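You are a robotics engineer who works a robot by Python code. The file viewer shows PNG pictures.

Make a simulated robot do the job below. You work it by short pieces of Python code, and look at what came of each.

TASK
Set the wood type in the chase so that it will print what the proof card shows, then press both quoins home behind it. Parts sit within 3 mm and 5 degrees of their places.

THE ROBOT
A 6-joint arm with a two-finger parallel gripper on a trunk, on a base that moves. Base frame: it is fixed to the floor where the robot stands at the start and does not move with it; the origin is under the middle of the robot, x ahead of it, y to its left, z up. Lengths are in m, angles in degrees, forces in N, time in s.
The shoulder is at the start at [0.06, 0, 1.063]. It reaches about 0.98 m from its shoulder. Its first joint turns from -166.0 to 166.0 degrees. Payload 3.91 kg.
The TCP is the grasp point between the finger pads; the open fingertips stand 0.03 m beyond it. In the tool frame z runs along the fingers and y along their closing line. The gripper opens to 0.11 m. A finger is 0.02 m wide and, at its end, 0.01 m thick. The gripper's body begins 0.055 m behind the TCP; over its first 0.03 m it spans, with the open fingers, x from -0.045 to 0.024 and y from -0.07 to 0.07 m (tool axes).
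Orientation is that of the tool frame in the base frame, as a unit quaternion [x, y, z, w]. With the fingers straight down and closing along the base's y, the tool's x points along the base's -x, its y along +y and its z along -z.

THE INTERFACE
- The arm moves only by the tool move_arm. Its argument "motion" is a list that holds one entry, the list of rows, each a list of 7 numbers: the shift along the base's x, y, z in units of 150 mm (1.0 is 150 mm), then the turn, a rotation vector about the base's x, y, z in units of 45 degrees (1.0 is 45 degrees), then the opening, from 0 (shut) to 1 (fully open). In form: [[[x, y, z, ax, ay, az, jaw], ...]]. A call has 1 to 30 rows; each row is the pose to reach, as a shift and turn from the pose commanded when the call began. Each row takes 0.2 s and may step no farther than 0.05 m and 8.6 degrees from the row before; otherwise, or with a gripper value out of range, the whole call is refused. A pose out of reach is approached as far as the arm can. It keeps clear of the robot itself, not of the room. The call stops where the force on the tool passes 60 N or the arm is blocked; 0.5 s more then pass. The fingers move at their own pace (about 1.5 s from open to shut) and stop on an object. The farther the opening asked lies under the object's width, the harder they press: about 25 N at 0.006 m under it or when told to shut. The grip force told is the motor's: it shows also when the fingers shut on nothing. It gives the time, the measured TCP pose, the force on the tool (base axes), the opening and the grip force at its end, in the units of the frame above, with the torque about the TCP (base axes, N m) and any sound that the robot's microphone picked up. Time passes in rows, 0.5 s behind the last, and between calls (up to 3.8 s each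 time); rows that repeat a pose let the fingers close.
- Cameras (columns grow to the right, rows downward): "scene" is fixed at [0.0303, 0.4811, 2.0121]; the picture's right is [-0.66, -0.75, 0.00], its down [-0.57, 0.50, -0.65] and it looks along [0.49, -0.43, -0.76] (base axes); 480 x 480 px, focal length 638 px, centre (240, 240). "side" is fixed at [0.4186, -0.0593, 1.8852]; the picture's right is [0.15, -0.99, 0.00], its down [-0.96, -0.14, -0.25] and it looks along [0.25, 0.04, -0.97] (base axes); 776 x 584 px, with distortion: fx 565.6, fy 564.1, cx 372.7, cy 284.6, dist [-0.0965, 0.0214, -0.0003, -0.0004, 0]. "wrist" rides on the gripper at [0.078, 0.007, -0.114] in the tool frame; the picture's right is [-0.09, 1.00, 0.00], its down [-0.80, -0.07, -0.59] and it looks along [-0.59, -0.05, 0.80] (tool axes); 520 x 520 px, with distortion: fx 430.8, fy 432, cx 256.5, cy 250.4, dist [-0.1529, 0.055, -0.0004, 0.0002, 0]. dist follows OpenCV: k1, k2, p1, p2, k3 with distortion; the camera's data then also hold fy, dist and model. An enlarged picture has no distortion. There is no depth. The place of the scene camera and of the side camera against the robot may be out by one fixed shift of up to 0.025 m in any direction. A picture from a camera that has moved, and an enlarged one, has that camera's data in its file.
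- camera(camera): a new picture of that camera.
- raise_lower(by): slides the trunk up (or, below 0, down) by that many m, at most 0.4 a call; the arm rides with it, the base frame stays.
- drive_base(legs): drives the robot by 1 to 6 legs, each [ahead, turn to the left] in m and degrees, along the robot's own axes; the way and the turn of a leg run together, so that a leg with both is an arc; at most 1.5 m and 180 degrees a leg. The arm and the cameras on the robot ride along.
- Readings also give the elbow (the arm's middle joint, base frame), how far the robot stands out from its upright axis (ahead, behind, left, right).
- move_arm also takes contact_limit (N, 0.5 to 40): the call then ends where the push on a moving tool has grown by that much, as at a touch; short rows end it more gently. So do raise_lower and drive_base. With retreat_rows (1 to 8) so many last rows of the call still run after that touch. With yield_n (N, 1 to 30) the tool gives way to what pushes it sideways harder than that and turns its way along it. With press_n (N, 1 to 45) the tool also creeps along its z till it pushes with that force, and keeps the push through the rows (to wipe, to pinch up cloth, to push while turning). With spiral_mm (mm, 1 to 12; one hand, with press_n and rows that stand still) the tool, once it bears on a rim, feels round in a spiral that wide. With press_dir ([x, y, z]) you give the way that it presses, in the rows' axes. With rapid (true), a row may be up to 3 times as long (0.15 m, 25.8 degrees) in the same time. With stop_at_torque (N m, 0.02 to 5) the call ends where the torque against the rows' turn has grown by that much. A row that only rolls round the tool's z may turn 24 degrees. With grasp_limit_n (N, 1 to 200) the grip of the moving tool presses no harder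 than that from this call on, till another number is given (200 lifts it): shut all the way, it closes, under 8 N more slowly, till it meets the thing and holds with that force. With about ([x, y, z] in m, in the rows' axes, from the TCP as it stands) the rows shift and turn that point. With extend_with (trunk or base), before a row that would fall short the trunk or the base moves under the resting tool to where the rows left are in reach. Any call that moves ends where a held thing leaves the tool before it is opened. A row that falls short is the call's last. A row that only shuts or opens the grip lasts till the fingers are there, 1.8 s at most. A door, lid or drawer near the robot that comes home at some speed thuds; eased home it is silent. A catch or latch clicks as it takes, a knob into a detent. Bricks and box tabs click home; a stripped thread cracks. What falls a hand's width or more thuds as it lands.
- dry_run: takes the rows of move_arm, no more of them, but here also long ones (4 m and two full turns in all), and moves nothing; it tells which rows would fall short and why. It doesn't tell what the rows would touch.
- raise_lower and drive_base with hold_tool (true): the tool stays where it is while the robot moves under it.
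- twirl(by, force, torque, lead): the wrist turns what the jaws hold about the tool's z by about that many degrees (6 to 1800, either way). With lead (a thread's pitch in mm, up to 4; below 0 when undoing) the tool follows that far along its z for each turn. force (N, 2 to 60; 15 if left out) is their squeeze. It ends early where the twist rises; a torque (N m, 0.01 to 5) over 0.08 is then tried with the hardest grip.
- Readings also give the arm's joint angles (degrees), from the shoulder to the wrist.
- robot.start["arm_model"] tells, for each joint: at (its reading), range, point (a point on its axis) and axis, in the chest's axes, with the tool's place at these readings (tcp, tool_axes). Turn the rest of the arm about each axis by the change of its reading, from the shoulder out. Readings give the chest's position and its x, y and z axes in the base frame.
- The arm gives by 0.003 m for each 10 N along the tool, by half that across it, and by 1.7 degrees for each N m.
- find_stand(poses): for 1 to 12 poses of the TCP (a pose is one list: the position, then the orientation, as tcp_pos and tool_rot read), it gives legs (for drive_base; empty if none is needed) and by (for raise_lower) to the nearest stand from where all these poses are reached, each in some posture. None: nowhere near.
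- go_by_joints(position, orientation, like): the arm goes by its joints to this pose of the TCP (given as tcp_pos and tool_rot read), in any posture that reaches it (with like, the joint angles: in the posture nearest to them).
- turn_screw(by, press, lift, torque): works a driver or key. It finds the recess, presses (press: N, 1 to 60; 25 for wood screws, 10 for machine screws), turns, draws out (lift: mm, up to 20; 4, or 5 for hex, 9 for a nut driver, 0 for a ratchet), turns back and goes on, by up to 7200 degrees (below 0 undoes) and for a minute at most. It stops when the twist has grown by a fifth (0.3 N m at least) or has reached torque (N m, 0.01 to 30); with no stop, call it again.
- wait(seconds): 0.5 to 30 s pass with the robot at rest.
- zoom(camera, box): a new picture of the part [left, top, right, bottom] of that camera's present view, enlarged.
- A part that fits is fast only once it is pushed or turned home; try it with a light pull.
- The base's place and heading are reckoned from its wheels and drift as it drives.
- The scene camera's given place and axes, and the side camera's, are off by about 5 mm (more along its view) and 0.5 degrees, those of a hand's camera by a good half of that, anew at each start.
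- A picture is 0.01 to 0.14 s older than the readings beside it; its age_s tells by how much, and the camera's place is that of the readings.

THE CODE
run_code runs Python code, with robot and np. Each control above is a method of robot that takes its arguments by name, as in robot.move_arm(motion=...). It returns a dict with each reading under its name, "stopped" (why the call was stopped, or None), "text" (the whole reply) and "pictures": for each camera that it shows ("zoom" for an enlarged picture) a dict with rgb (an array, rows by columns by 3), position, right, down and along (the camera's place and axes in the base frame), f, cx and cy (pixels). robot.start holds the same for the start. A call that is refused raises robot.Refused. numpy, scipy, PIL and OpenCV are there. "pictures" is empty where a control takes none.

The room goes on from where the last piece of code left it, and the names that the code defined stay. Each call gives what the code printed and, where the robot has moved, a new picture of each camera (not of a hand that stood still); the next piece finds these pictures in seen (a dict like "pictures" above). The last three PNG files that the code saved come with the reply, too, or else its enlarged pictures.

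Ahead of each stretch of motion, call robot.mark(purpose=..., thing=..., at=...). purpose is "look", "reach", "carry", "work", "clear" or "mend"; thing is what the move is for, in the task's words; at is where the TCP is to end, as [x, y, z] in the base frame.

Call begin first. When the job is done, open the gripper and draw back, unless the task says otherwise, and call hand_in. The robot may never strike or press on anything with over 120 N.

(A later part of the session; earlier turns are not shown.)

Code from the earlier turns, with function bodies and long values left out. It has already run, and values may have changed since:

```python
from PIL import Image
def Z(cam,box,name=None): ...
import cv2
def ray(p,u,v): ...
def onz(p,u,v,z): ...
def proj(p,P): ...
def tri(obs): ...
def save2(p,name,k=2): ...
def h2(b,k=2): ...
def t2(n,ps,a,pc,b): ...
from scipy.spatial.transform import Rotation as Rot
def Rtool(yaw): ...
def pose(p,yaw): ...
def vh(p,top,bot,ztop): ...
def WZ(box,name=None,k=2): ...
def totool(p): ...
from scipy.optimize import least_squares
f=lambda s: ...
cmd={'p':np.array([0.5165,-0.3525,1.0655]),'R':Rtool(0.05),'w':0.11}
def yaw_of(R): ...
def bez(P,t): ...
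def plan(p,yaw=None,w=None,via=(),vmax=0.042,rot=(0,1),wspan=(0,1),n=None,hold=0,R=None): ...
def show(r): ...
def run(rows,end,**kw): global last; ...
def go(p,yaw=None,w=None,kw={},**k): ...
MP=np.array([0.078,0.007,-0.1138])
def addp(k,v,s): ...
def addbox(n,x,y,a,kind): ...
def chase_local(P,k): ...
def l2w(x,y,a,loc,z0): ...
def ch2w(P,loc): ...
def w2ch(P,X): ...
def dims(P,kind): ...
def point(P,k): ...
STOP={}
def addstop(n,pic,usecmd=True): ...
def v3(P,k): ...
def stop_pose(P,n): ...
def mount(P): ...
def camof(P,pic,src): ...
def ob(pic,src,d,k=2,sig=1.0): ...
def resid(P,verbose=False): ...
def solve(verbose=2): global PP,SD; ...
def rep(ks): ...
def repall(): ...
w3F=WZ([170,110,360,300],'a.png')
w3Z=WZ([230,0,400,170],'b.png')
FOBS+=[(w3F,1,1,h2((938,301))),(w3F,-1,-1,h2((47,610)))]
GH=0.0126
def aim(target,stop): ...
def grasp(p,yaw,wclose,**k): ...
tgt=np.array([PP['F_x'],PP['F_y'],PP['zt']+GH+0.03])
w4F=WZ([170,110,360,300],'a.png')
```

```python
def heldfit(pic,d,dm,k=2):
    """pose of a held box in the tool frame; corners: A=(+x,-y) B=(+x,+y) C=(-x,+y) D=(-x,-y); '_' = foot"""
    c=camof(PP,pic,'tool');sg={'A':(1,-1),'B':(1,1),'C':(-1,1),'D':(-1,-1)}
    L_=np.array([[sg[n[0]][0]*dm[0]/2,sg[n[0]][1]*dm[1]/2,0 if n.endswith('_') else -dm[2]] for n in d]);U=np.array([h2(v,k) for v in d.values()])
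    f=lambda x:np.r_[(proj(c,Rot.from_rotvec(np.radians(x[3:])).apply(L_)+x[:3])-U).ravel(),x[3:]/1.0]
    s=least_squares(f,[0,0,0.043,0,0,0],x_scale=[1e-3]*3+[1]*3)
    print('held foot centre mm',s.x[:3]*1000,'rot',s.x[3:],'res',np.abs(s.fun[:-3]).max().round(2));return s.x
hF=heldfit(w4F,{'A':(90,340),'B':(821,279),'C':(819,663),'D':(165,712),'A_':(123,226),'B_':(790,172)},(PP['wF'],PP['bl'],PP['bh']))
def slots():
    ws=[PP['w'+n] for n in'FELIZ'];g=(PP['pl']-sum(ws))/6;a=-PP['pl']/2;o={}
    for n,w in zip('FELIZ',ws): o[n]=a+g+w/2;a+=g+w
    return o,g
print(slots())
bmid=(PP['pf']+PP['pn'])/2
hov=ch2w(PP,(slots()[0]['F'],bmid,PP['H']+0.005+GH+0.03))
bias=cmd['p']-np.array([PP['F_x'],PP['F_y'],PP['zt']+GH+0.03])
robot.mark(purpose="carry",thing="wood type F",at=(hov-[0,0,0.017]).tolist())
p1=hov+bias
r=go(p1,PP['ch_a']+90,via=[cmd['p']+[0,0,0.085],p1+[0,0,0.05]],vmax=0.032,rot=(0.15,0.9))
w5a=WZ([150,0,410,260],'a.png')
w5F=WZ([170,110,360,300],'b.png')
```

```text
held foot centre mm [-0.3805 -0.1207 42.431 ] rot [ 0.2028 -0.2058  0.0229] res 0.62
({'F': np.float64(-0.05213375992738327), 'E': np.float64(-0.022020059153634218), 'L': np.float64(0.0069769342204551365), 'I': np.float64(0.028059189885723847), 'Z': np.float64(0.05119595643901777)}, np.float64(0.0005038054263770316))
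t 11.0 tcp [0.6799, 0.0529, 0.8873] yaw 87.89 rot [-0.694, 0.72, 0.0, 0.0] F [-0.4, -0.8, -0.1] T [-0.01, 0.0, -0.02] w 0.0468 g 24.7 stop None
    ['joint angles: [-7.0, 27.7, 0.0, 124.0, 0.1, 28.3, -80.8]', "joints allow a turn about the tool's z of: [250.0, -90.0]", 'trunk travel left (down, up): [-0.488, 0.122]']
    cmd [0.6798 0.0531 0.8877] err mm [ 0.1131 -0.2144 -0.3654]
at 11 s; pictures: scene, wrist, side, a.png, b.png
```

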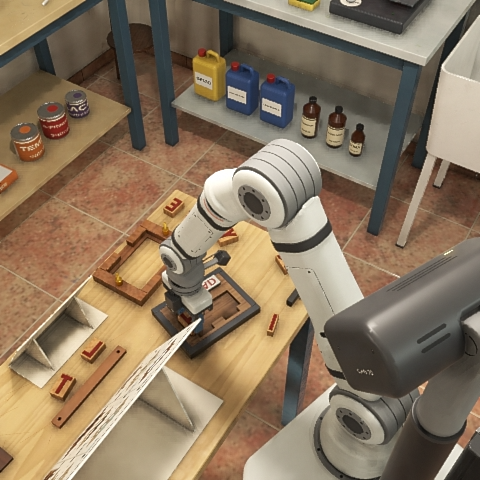

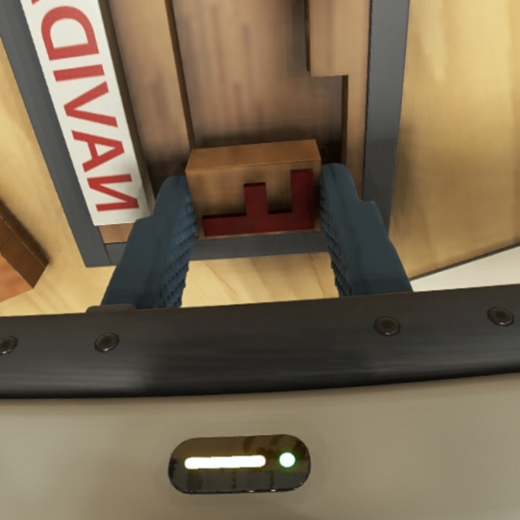

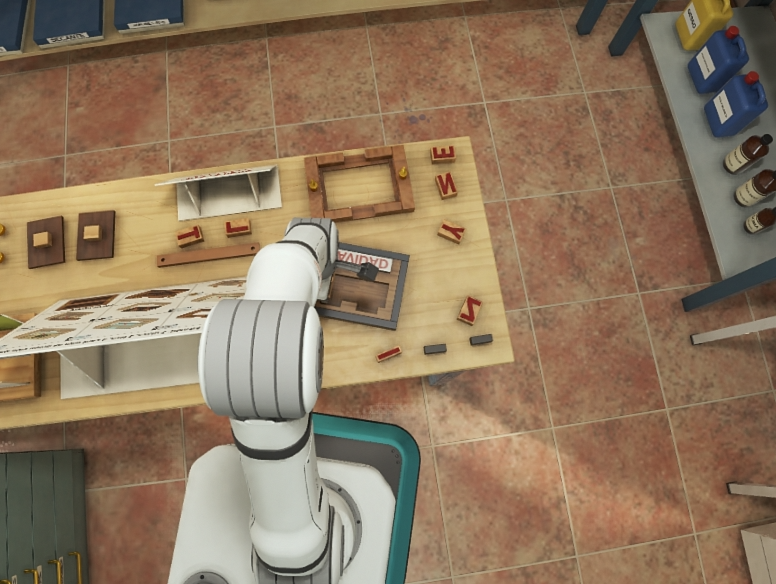

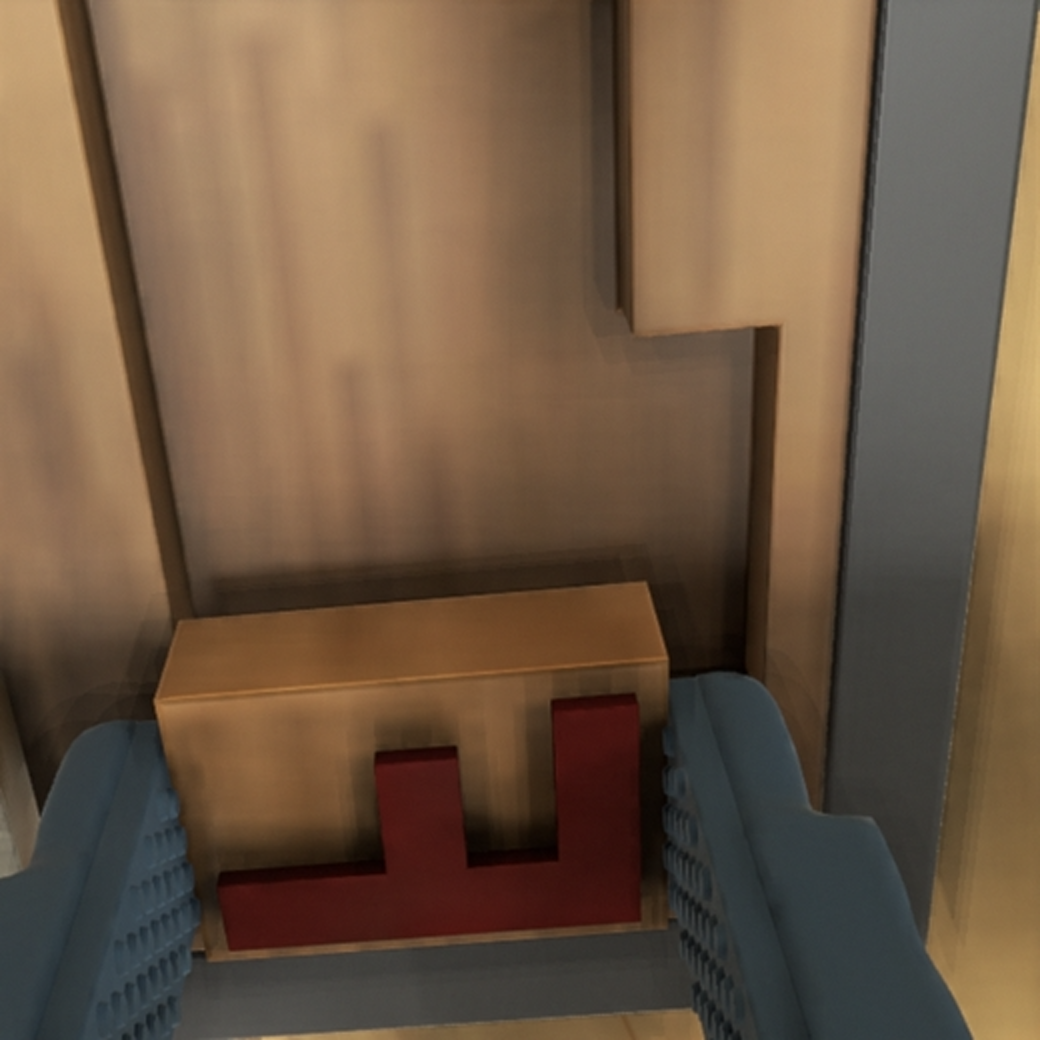

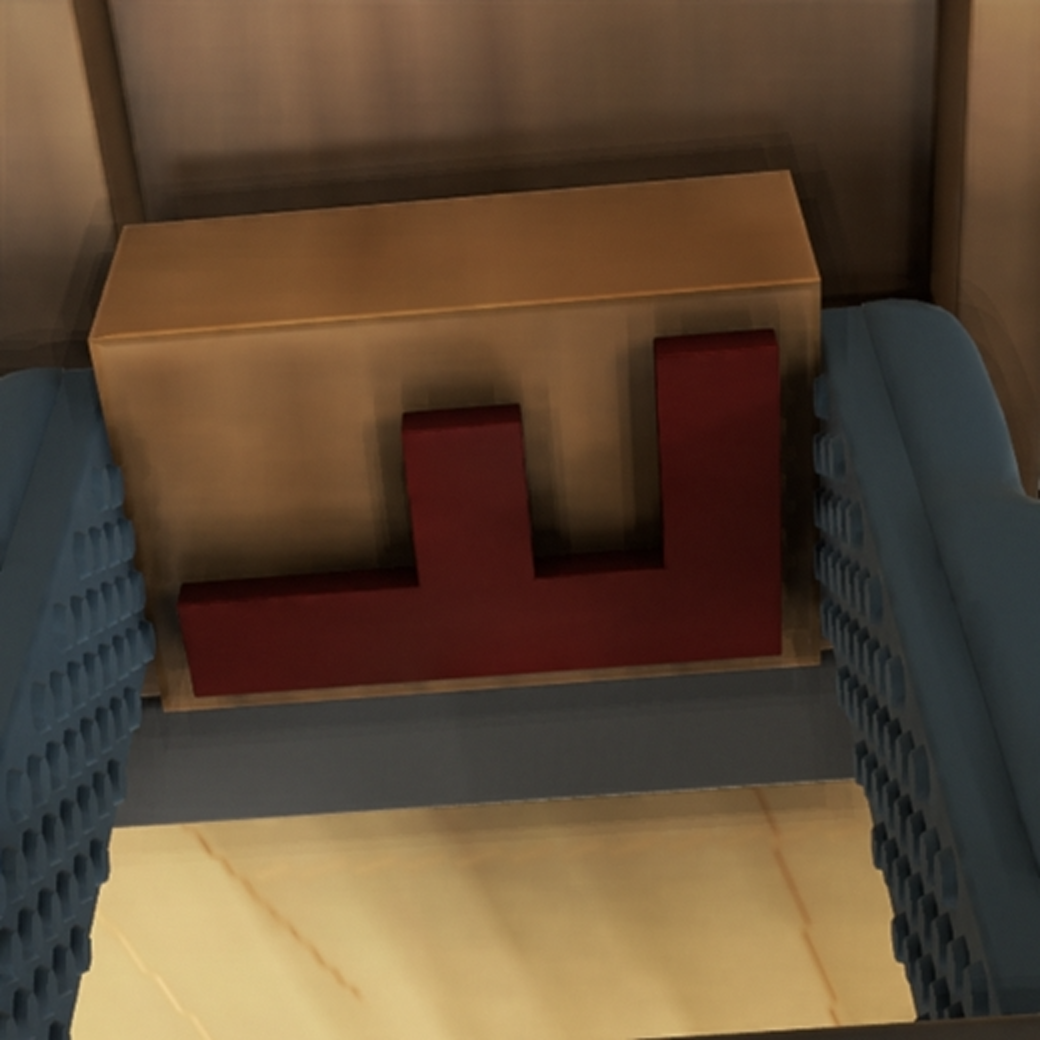

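```python
from scipy.ndimage import map_coordinates,gaussian_filter
EOBS=[]
def snap(pic,p,q,rad=4,n=12,k=2,trim=0.0):
    """sub-pixel edge points near the segment p-q (given in the k-times picture)"""
    p=np.array(h2(p,k));q=np.array(h2(q,k));d=(q-p)/np.linalg.norm(q-p);nn=np.array([-d[1],d[0]])
    im=pic['rgb'].astype(float);ss=np.arange(-rad-1,rad+1.01,0.25);out=[]
    for t in np.linspace(trim,1-trim,n):
        c=p+(q-p)*t;pr=0
        for o in(-2,-1,0,1,2):
            xy=c+o*d+ss[:,None]*nn
            pr=pr+np.stack([map_coordinates(im[...,j],[xy[:,1],xy[:,0]],order=1,mode='nearest') for j in range(3)],1)
        g=np.linalg.norm(pr[4:]-pr[:-4],axis=1);s2=ss[2:-2];i=int(np.argmax(g));m=(np.abs(s2-s2[i])<=1.25);wt=np.clip(g[m]-0.5*g[i],0,None)
        out.append((t,(wt*s2[m]).sum()/wt.sum()))
    out=np.array(out);A=np.c_[np.ones(n),out[:,0]]
    s=least_squares(lambda x:A@x-out[:,1],[np.median(out[:,1]),0],loss='cauchy',f_scale=0.3)
    return p+nn*s.x[0],q+nn*(s.x[0]+s.x[1]),float(np.median(np.abs(s.fun)))
def eob(pic,src,edges,rad=3,sig=0.6,k=2):
    for (a,b),(p,q) in edges.items():
        u,v,e=snap(pic,p,q,rad,k=k);EOBS.append((pic,src,a,b,np.array([u,v]),sig))
        if e>0.3: print('rough edge',a,b,e)
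_resid0=resid
def resid(P,verbose=False):
    out=list(_resid0(P,verbose));cache={}
    for pic,src,a,b,U,sig in EOBS:
        if id(pic) not in cache: cache[id(pic)]=camof(P,pic,src)
        A,B=proj(cache[id(pic)],[point(P,a),point(P,b)]);d=(B-A)/np.linalg.norm(B-A)
        e=(U-A)@np.array([-d[1],d[0]]);out+=list(e/sig)
        if verbose and np.abs(e).max()>verbose*sig: print('edge',src,a,b,e)
    return np.array(out)
def overlay(pic,src,name,extra=(),k=2,boxes=()):
    c=camof(PP,pic,src);im=cv2.resize(pic['rgb'],None,fx=k,fy=k,interpolation=cv2.INTER_CUBIC).copy()
    def poly(X,col,cl=True):
        U=(proj(c,X)+.5)*k-.5;cv2.polylines(im,[np.round(U*16).astype(np.int32)],cl,col,1,cv2.LINE_AA,4)
    poly([point(PP,n) for n in'pFL pFR pNR q2Rt q2R q2L mR mL q1R q1L q1Lt pNL'.split()],(0,255,0))
    poly([point(PP,n) for n in'FL FR NR NL'.split()],(0,255,0));poly([point(PP,n) for n in'nFL nFR nNR nNL'.split()],(0,255,0))
    for b in boxes: poly([point(PP,b+str(i)) for i in(1,2,3,4)],(0,255,255))
    for X in extra: poly(X,(255,0,255))
    Image.fromarray(im).save(name)
w5n=WZ([30,130,190,290],'a.png')
addstop('5',w5a)
ob(w5a,'5',{'mL':(634,336),'q1R':(781,324),'mL_':(617,308)})
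eob(w5a,'5',{('pFL','pFR'):((61,20),(168,600)),('pFL_','pFR_'):((94,20),(189,600)),('mL','mR'):((631,20),(634,320)),('q1R','q1L'):((779,345),(765,660)),('mL','q1R'):((645,335),(770,325)),('NL','NR'):((1037,30),(932,900)),('FL','NL'):((280,1036),(680,1011))})
solve();repall();overlay(w5a,'5','b.png');overlay(w5n,'5','c.png')
```

```text
cost 91.6 n 518
1 {'Qb1': (2.0, 0.1)}
3 {'FR_': (0.3, 2.5)}
5 {'mL_': (2.0, -1.3)}
edge 5 pFL_ pFR_ [1.3205 0.5021]
zt=820.40±1.19  ch_x=693.07±0.46  ch_y=0.99±0.72  ch_a=-2.29±0.10  L=190.85±0.46  W=146.94±0.38  H=18.48±0.23  pl=135.00±0.38  pf=10.46±0.17  pn=-38.58±0.14  qo=55.47±0.18  qi=14.54±0.11  qb=-52.48±0.16  pd=12.32±0.29  nl=129.31±0.38  nf=55.74±0.25  nn=30.26±0.20  nh=11.11±0.34  bl=47.89±0.13  bh=18.44±0.19  ql=39.52±0.15  qw=13.76±0.13  qh=19.98±0.29  fhw=9.59±0.11  fe=0.50±0.35
wF=29.79±0.13  wE=29.37±0.36  wL=27.56±0.25  wI=13.56±0.21  wZ=31.66±0.20
mount_t0=1.30±0.61  mount_t1=0.29±0.38  mount_t2=-0.86±0.93  mount_r0=0.15±0.12  mount_r1=-0.01±0.11  mount_r2=0.01±0.07  shift_t0=10.68±5.15  shift_t1=-10.88±4.63  shift_t2=-8.06±4.66  cb0=0.54±0.48  cb1=0.06±0.50  cb2=-1.02±0.50
at 11 s; pictures: a.png, b.png, c.png
```

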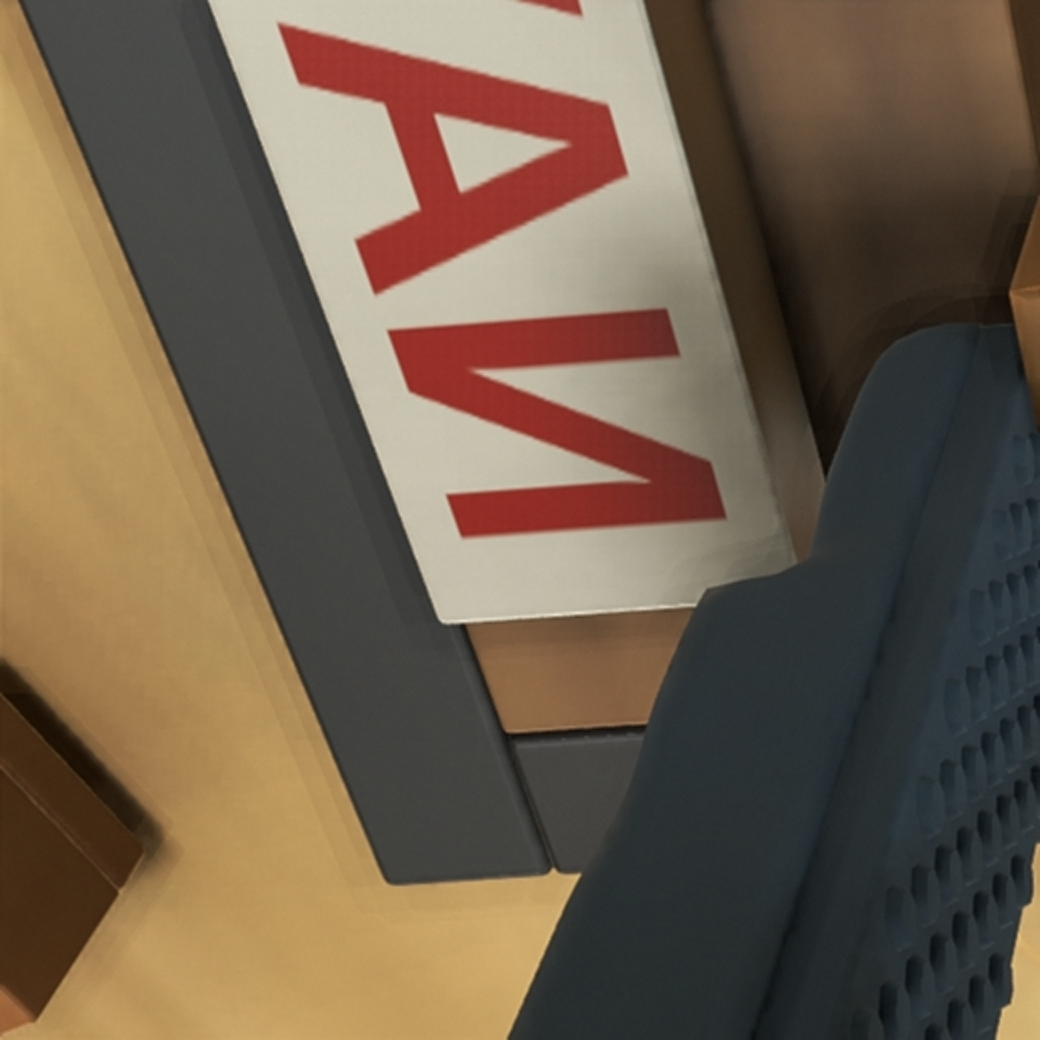

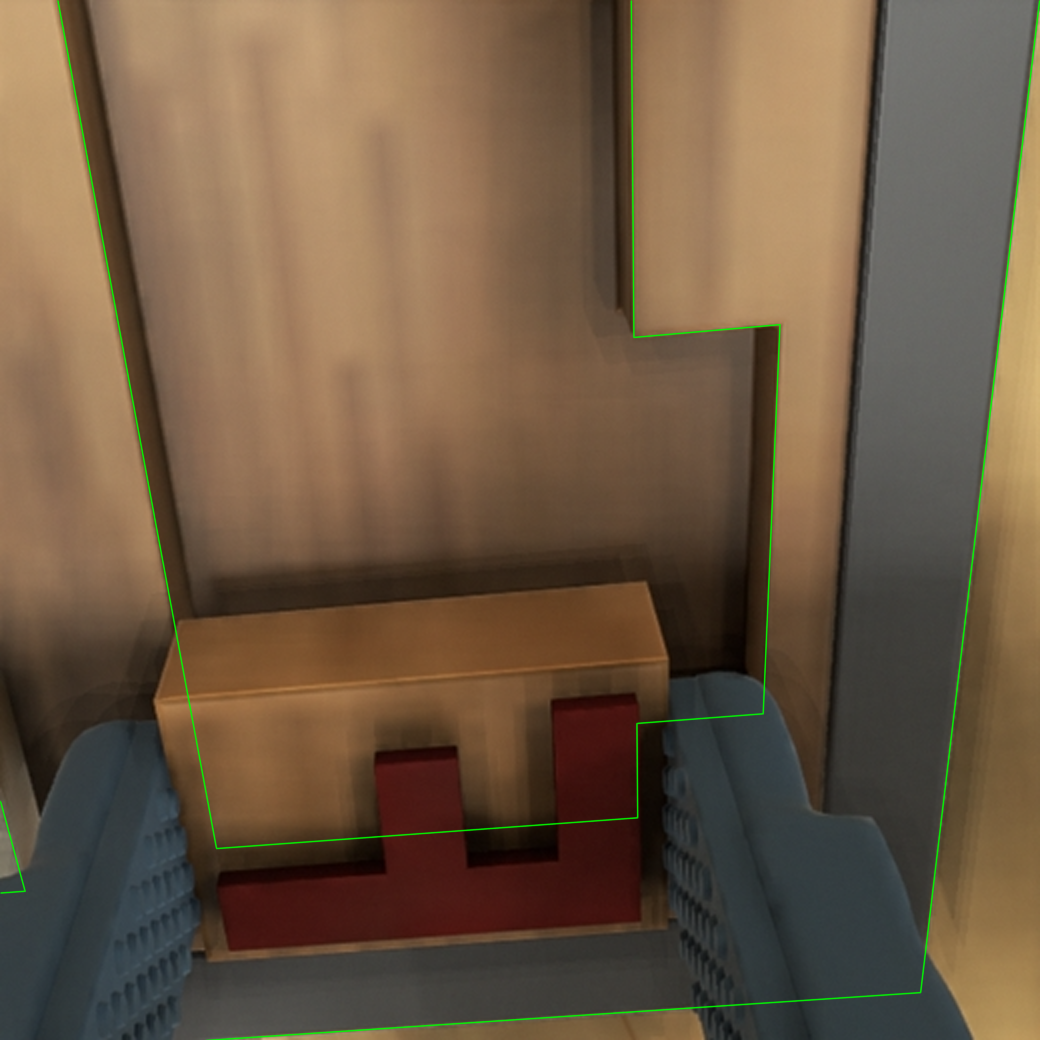

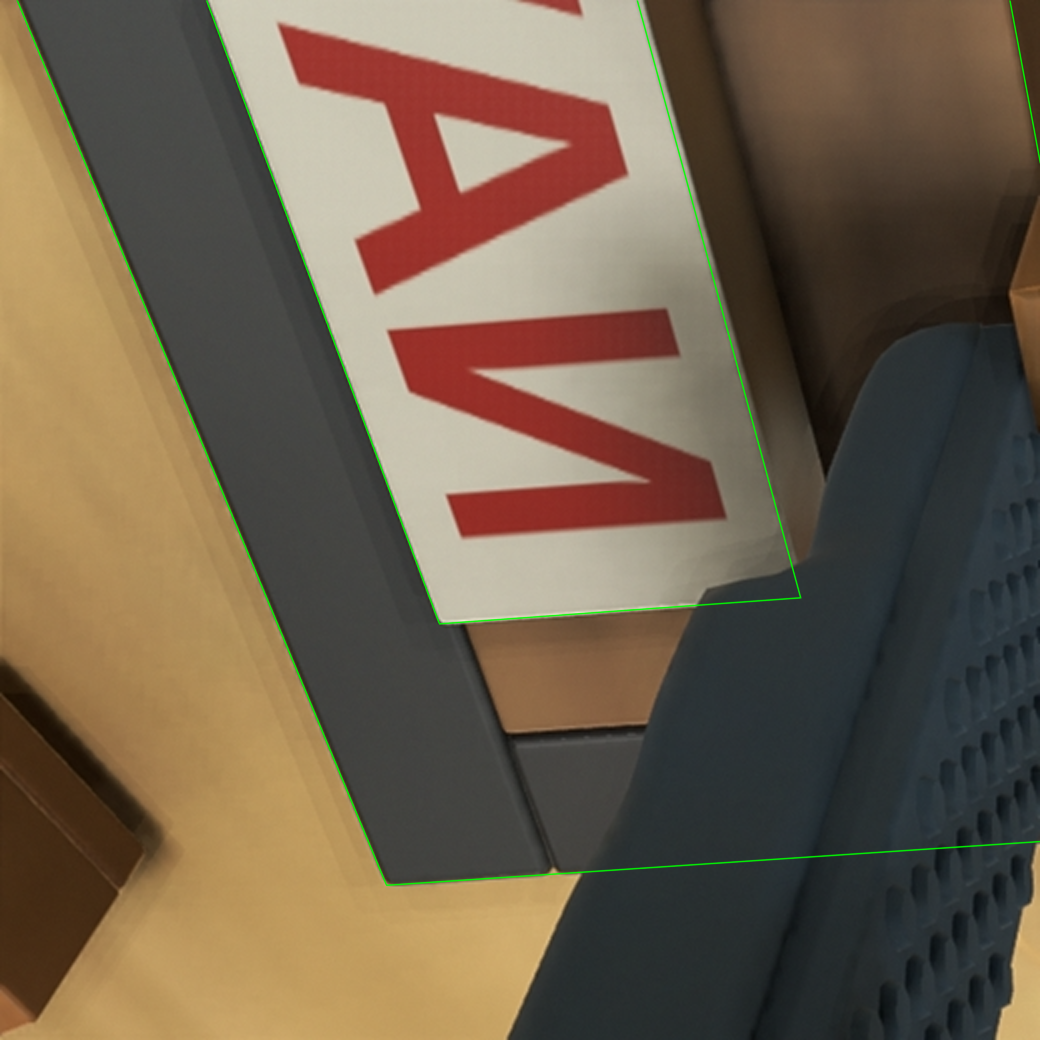

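```python
ob(w5n,'5',{'FL':(387,885),'nFL':(440,624)})
eob(w5n,'5',{('FL','FR'):((28,20),(378,865)),('nFL','nFR'):((216,20),(432,600))})
solve()
hF=heldfit(w5F,{'A':(89,340),'B':(821,279),'C':(819,664),'D':(164,712),'A_':(123,226),'B_':(790,171)},(PP['wF'],PP['bl'],PP['bh']))
def footpose(stop,h,dm):
    p,Rt=stop_pose(PP,stop);Rb=Rt*Rot.from_rotvec(np.radians(h[3:]));c=p+Rt.apply(h[:3])
    X=np.array([w2ch(PP,c+Rb.apply([sx*dm[0]/2,sy*dm[1]/2,0])) for sx,sy in((1,-1),(1,1),(-1,1),(-1,-1))])
    dy=(yaw_of(Rb)-PP['ch_a'])%180-90
    print('foot corners in chase mm\n',X*1000,'\n centre',X.mean(0)*1000,'yaw off',round(dy,2),'| pocket a ±%.2f b %.2f..%.2f rim %.2f floor %.2f'%(PP['pl']*500,PP['pn']*1000,PP['pf']*1000,PP['H']*1000,(PP['H']-PP['pd'])*1000))
    return X.mean(0),dy
c,dy=footpose('5',hF,(PP['wF'],PP['bl']));print(slots(),stop_pose(PP,'5')[0]-cmd['p'])
```

```text
cost 91.9 n 526
1 {'Qb1': (2.0, 0.1)}
3 {'FR_': (0.3, 2.6)}
edge 5 pFL_ pFR_ [1.275  0.5102]
held foot centre mm [-0.2606 -0.0948 42.2191] rot [ 0.1312 -0.1822  0.0459] res 0.69
foot corners in chase mm
 [[-36.9904   8.7983  24.3921]
 [-36.8665 -39.103   24.3256]
 [-66.6577 -39.1802  24.3907]
 [-66.7817   8.7212  24.4572]] 
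 centre [-51.8241 -15.1909  24.3914] yaw off 0.15 | pocket a ±67.51 b -38.57..10.49 rim 18.47 floor 6.13
({'F': np.float64(-0.05210632784445398), 'E': np.float64(-0.02201146417123337), 'L': np.float64(0.00696677584727313), 'I': np.float64(0.02803911468363175), 'Z': np.float64(0.05116720250957922)}, np.float64(0.0005125663861373086)) [ 0.0001  0.0001 -0.0008]
at 11 s; pictures: none, as the robot has not moved
```

```python
def chvec(d): return ch2w(PP,d)-ch2w(PP,(0,0,0))
def lower(c,dy,a_t,b_t,over=0.0005,limit=5,zt_=None,step=0.0025):
    zf=PP['H']-PP['pd'] if zt_ is None else zt_
    lat=chvec((a_t-c[0],b_t-c[1],0));dz=c[2]-zf+over
    gap=max(c[2]-PP['H'],0.0)
    zs=[gap*0.15,gap*0.35,gap*0.6];n=int(np.ceil((dz-zs[-1])/step));zs+=list(np.linspace(zs[-1],dz,n+1)[1:])
    fr=[0.6,1.0]+[1.0]*(len(zs)-2)
    rows=[[float(x) for x in(lat[0]*f/0.15,lat[1]*f/0.15,-z/0.15,0,0,-dy*f/45,cmd['w']/0.11)] for z,f in zip(zs,fr)]
    end=dict(p=cmd['p']+lat-[0,0,dz],R=Rot.from_euler('z',-dy,degrees=True)*cmd['R'],w=cmd['w'])
    print('lat mm',lat*1000,'dz',dz*1000,'rows',len(rows))
    return run(rows,end,contact_limit=limit)
bmid=(PP['pf']+PP['pn'])/2
r=lower(c,dy,slots()[0]['F'],bmid)
w6a=WZ([150,0,410,260],'a.png');w6n=WZ([30,130,190,290],'b.png')
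```

```text
lat mm [1.1627 0.236  0.    ] dz 18.757448316389226 rows 10
t 13.8 tcp [0.6816, 0.0524, 0.8706] yaw 87.89 rot [-0.694, 0.72, 0.0, 0.0] F [0.2, 0.1, 0.6] T [0.03, 0.02, 0.0] w 0.0468 g 24.7 stop stopped in row 10: the force on the tool changed by as much as was asked; the commanded pose now lies on the row's line, as far along as the tool got
    ['joint angles: [-7.0, 29.9, 0.0, 123.8, 0.1, 26.2, -80.8]', "joints allow a turn about the tool's z of: [250.0, -90.0]", 'trunk travel left (down, up): [-0.488, 0.122]', "stopped in row 10: the force on the tool changed by as much as was asked; the commanded pose now lies on the row's line, as far along as the tool got"]
    cmd [0.6816 0.0524 0.8706] err mm [0. 0. 0.]
at 14 s; pictures: scene, wrist, side, a.png, b.png
```

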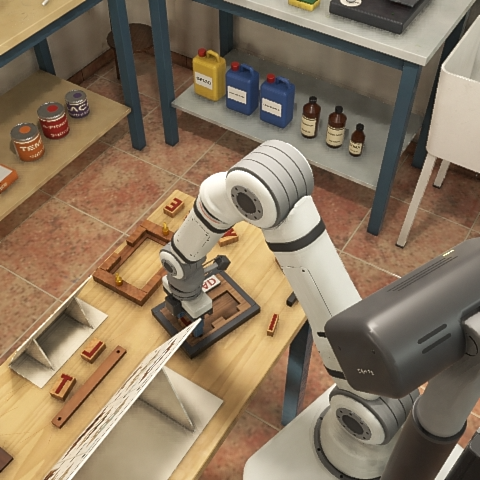

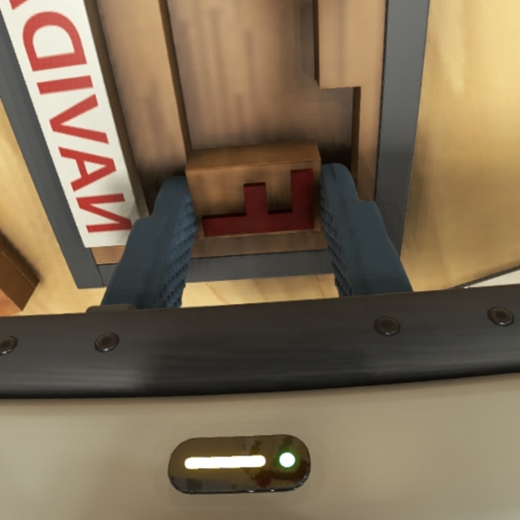

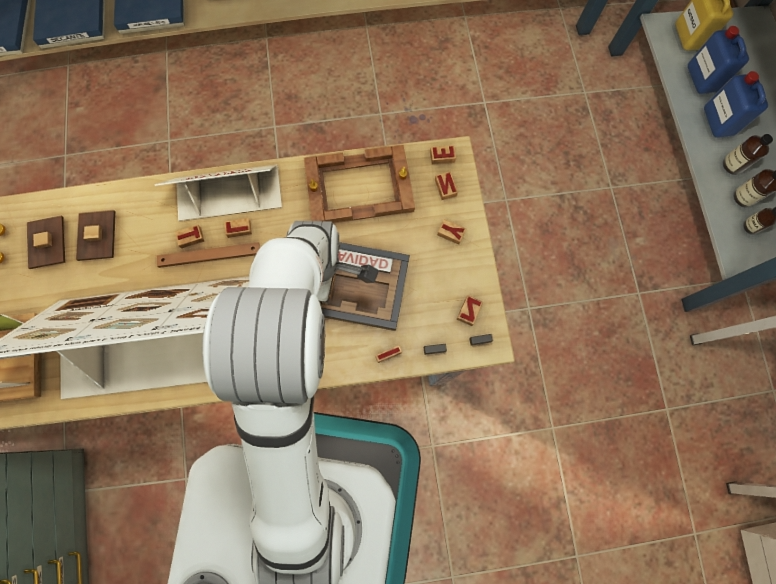

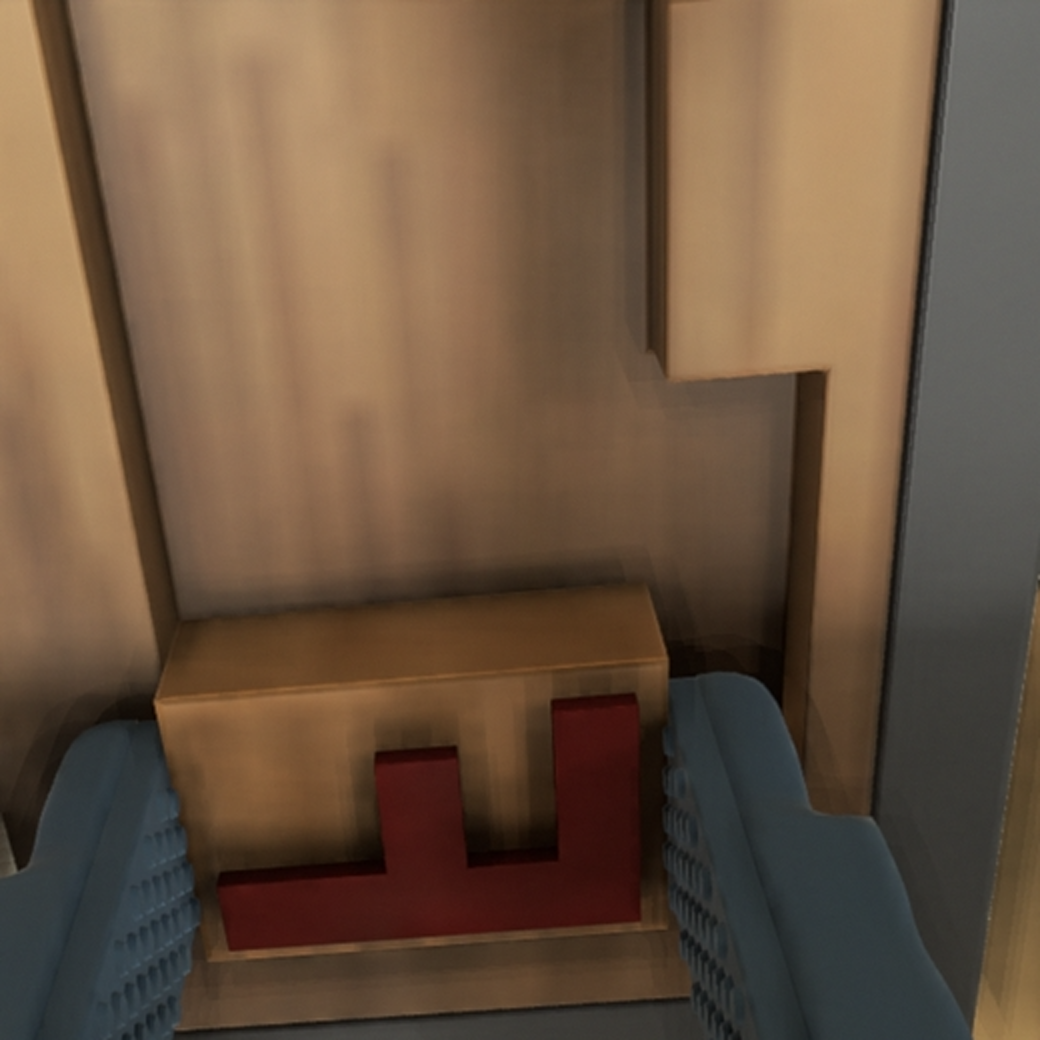

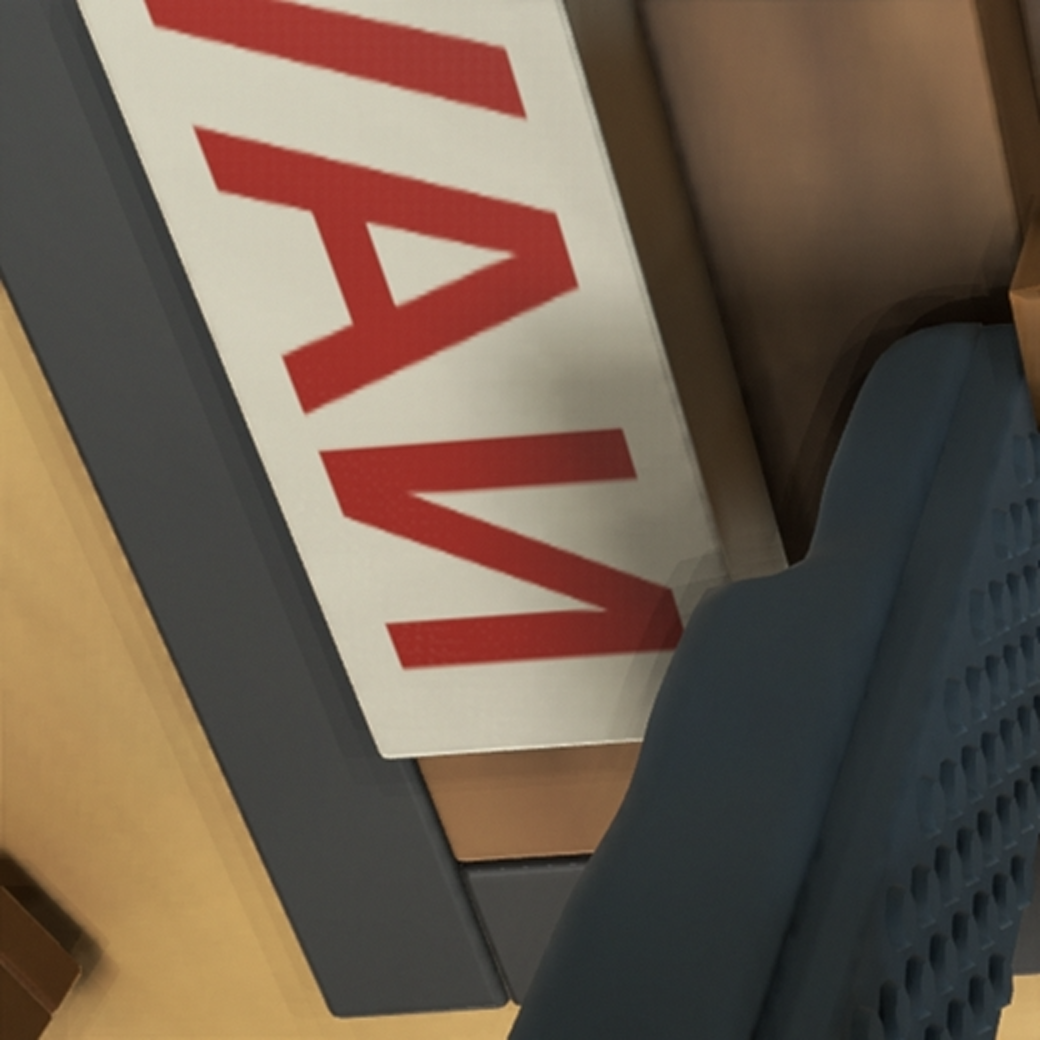

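```python
addstop('6',w6a,False)
ob(w6a,'6',{'mL':(670,381),'q1R':(830,370),'mL_':(648,351)})
eob(w6a,'6',{('pFL','pFR'):((37,20),(157,640)),('pFL_','pFR_'):((72,20),(176,600)),('mL','mR'):((668,20),(669,360)),('q1R','q1L'):((828,390),(807,720)),('mL','q1R'):((680,380),(820,371)),('NL','NR'):((1036,600),(978,1000))})
ob(w6n,'6',{'FL':(332,1018),'nFL':(382,758)})
eob(w6n,'6',{('FL','FR'):((8,290),(323,1000)),('nFL','nFR'):((84,20),(374,740))})
solve();repall()
c,dy=footpose('6',hF,(PP['wF'],PP['bl']));print(stop_pose(PP,'6')[0],stop_pose(PP,'5')[0])
```

```text
cost 104.2 n 564
1 {'Qb1': (2.0, 0.1)}
3 {'FR_': (0.3, 2.6)}
6 {'mL_': (1.6, -2.9)}
edge 6 pFL_ pFR_ [1.3741 0.4692]
zt=820.09±1.13  ch_x=693.09±0.40  ch_y=0.97±0.66  ch_a=-2.30±0.09  L=190.88±0.41  W=146.95±0.35  H=18.49±0.22  pl=135.05±0.36  pf=10.49±0.09  pn=-38.57±0.12  qo=55.49±0.17  qi=14.52±0.10  qb=-52.53±0.14  pd=12.54±0.27  nl=129.39±0.33  nf=55.68±0.18  nn=30.25±0.18  nh=11.14±0.22  bl=47.91±0.12  bh=18.47±0.19  ql=39.53±0.15  qw=13.76±0.13  qh=20.03±0.28  fhw=9.58±0.11  fe=0.47±0.34
wF=29.79±0.12  wE=29.37±0.36  wL=27.56±0.25  wI=13.56±0.21  wZ=31.67±0.20
mount_t0=1.11±0.55  mount_t1=0.29±0.32  mount_t2=-0.87±0.92  mount_r0=0.21±0.08  mount_r1=-0.02±0.09  mount_r2=0.01±0.07  shift_t0=10.57±5.11  shift_t1=-10.84±4.61  shift_t2=-8.16±4.59  cb0=0.55±0.46  cb1=0.00±0.47  cb2=-1.15±0.48
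foot corners in chase mm
 [[-37.0377  10.0932   8.2804]
 [-36.9018 -37.8146   8.1954]
 [-66.6929 -37.8992   8.2603]
 [-66.8289  10.0085   8.3452]] 
 centre [-51.8653 -13.903    8.2703] yaw off 0.16 | pocket a ±67.53 b -38.57..10.49 rim 18.49 floor 5.95
[0.6812 0.0531 0.8706] [0.6799 0.0531 0.8867]
at 14 s; pictures: none, as the robot has not moved
```

```python
def release(wopen=0.056,up=0.03):
    rows,end,Q=plan(cmd['p']+[0,0,up],None,None,vmax=0.014)
    rows=[[0,0,0,0,0,0,wopen/0.11]]+[r_[:6]+[wopen/0.11] for r_ in rows];end['w']=wopen
    return run(rows,end)
PLACED={'F':(c[0],c[1])}
robot.mark(purpose="clear",thing="wood type F",at=(cmd['p']+[0,0,0.03]).tolist())
r=release()
w7a=WZ([150,0,410,260],'a.png')
tgt=np.array([PP['E_x'],PP['E_y'],0.887])
rows,end,Q=plan(tgt,PP['E_a'],0.064,via=[cmd['p']+[0.02,-0.01,0.09],tgt+[0,0,0.15]],rot=(0.1,0.85))
print(len(rows),robot.dry_run(motion=[rows])['text']);print(Q)
```

```text
t 15.5 tcp [0.6831, 0.0547, 0.9007] yaw 87.89 rot [-0.694, 0.72, 0.0, 0.0] F [-1.0, 0.3, 0.4] T [0.01, 0.01, 0.0] w 0.056 g 0.0 stop None
    ['joint angles: [-7.0, 26.0, 0.0, 123.4, 0.1, 30.5, -80.8]', "joints allow a turn about the tool's z of: [250.0, -90.0]", 'trunk travel left (down, up): [-0.488, 0.122]']
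    cmd [0.6816 0.0524 0.9006] err mm [1.5 2.3 0.1]
16 every row is in reach
[[ 0.6828  0.0518  0.905 ]
 [ 0.6884  0.0486  0.917 ]
 [ 0.702   0.0405  0.9334]
 [ 0.7251  0.0265  0.9505]
 [ 0.7539  0.009   0.9645]
 [ 0.7839 -0.0095  0.9744]
 [ 0.8146 -0.0284  0.9808]
 [ 0.8455 -0.0475  0.9839]
 [ 0.8766 -0.0668  0.9835]
 [ 0.9074 -0.0859  0.979 ]
 [ 0.9372 -0.1044  0.9688]
 [ 0.9641 -0.1211  0.9507]
 [ 0.9816 -0.1319  0.9265]
 [ 0.9883 -0.1361  0.9052]
 [ 0.9898 -0.137   0.8916]
 [ 0.9898 -0.1371  0.887 ]]
at 16 s; pictures: scene, wrist, side, a.png
```

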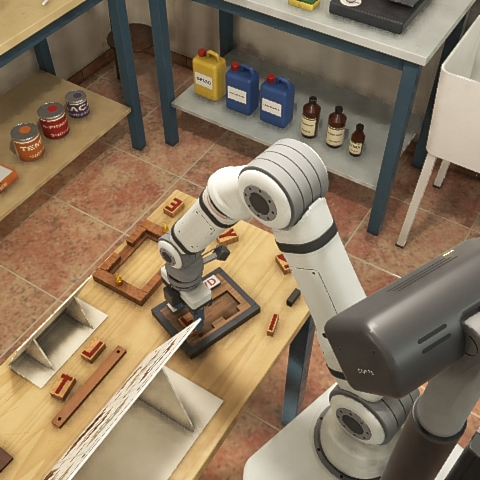

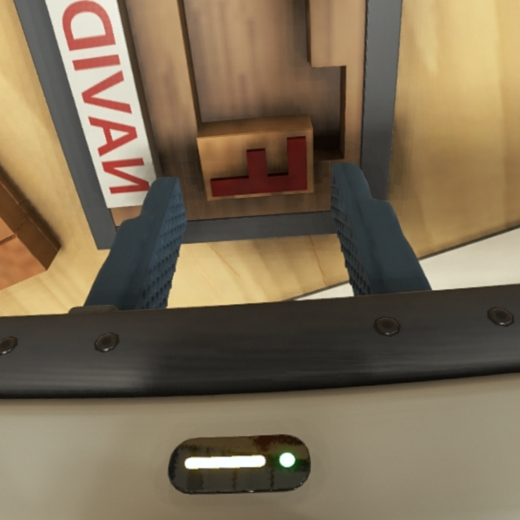

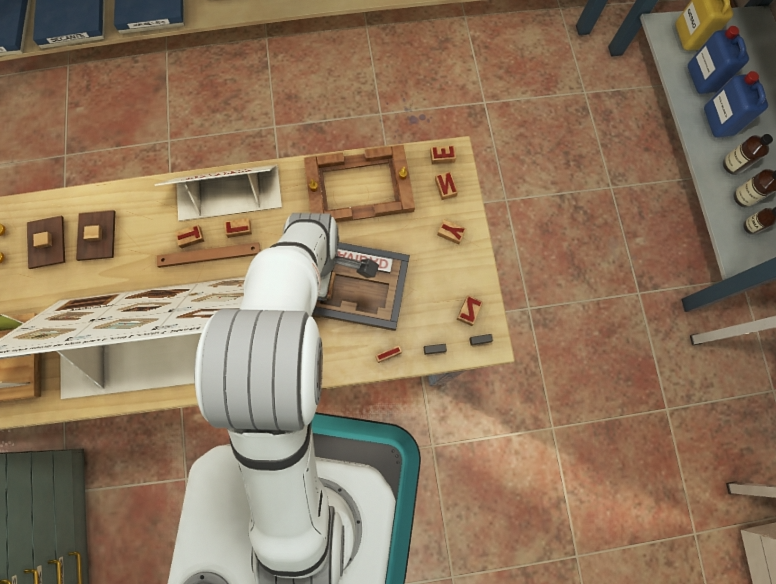

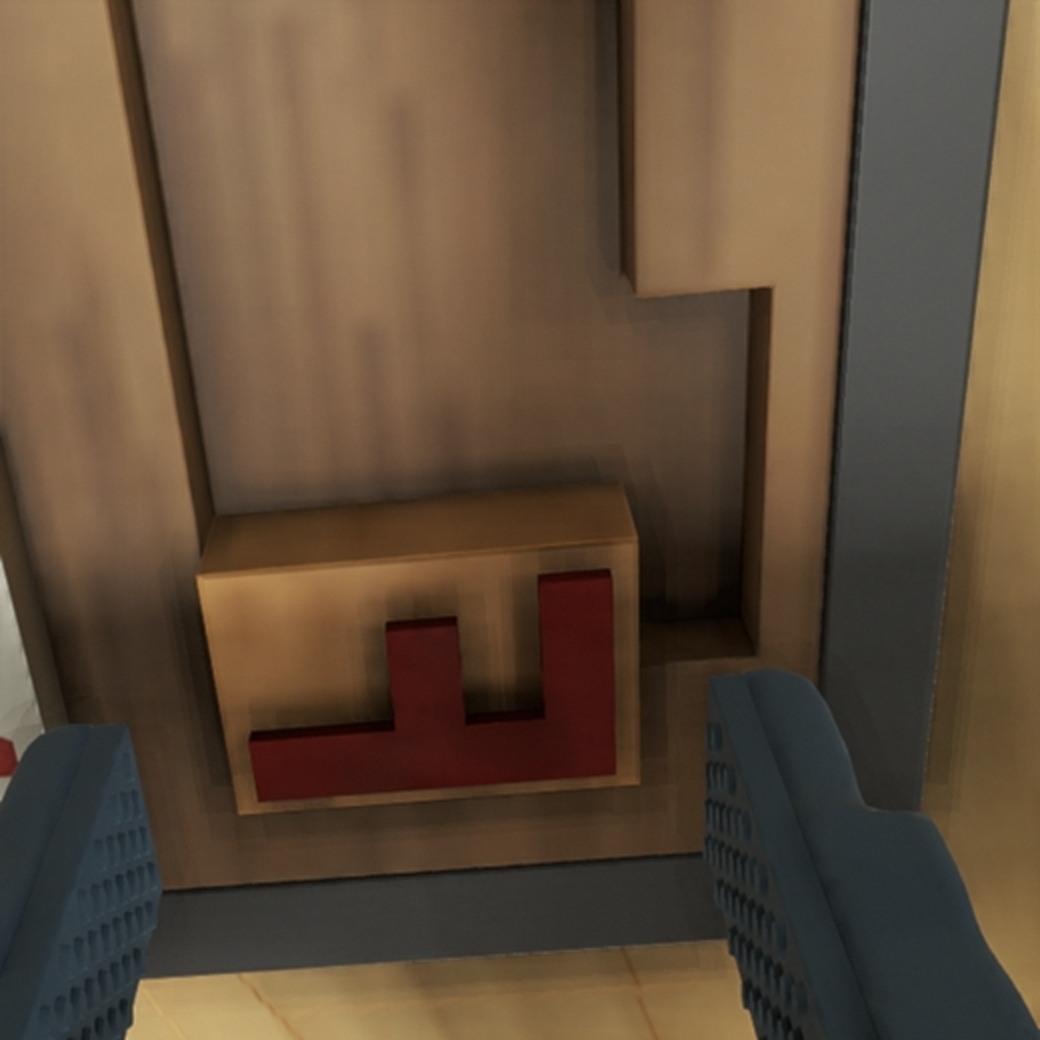

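```python
def addset(n,a,b):
    X=ch2w(PP,(a,b,0));horiz=n in'FZ' or n[0]=='Q'
    k='s'+n;addbox(k,X[0],X[1],PP['ch_a']+(0 if horiz else 90),n);addp(k+'_z',0.002,0.003)
def where(n):
    X=np.array([w2ch(PP,point(PP,f's{n}{i}')) for i in(1,2,3,4)])*1000
    print(n,'a %.2f..%.2f b %.2f..%.2f top %.2f yaw %.2f'%(X[:,0].min(),X[:,0].max(),X[:,1].min(),X[:,1].max(),X[0,2],(PP[f's{n}_a']-PP['ch_a']+45)%90-45));return X/1000
def rebase(stop): cmd['p']=stop_pose(PP,stop)[0].copy()
addset('F',*PLACED['F']);addstop('7',w7a,False)
ob(w7a,'7',{'mL':(637,297),'q1R':(774,286),'q1L':(756,656),'sF2':(197,576),'sF3':(638,540),'sF4':(639,784),'sF1':(238,815),'sF2_':(216,516),'sF3_':(623,484)})
eob(w7a,'7',{('pFL','pFR'):((109,20),(198,530)),('mL','mR'):((635,20),(636,280)),('q1R','q1L'):((773,300),(757,640)),('mL','q1R'):((647,296),(765,287)),('NL','NR'):((1007,20),(922,790)),('FL','NL'):((160,977),(710,941))})
solve();where('F');rebase('7');print(cmd['p'])
tgt=np.array([PP['E_x'],PP['E_y'],0.886])
robot.mark(purpose="reach",thing="wood type E",at=[tgt[0],tgt[1],0.862])
r=go(tgt,PP['E_a'],0.064,via=[cmd['p']+[0.02,-0.01,0.09],tgt+[0,0,0.15]],rot=(0.1,0.85))
w8=WZ([160,90,380,310],'a.png')
```

```text
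cost 108.9 n 610
1 {'Qb1': (2.0, 0.1)}
3 {'FR_': (0.2, 2.7)}
6 {'mL_': (1.6, -2.9)}
edge 6 pFL_ pFR_ [1.4312 0.5195]
F a -67.21..-37.29 b -37.91..10.09 top 26.15 yaw -0.13
[0.6818 0.0534 0.901 ]
t 19.5 tcp [0.9918, -0.136, 0.885] yaw 13.78 rot [-0.12, 0.993, 0.0, -0.002] F [-0.5, 0.5, 0.0] T [-0.02, 0.0, 0.02] w 0.0636 g 0.0 stop None
    ['joint angles: [10.5, 68.7, 0.0, 40.0, -0.1, 71.4, -24.3]', "joints allow a turn about the tool's z of: [190.0, -140.0]", 'trunk travel left (down, up): [-0.488, 0.122]']
    cmd [ 0.9902 -0.137   0.886 ] err mm [ 1.6307  0.9806 -1.    ]
at 19 s; pictures: scene, wrist, side, a.png
```

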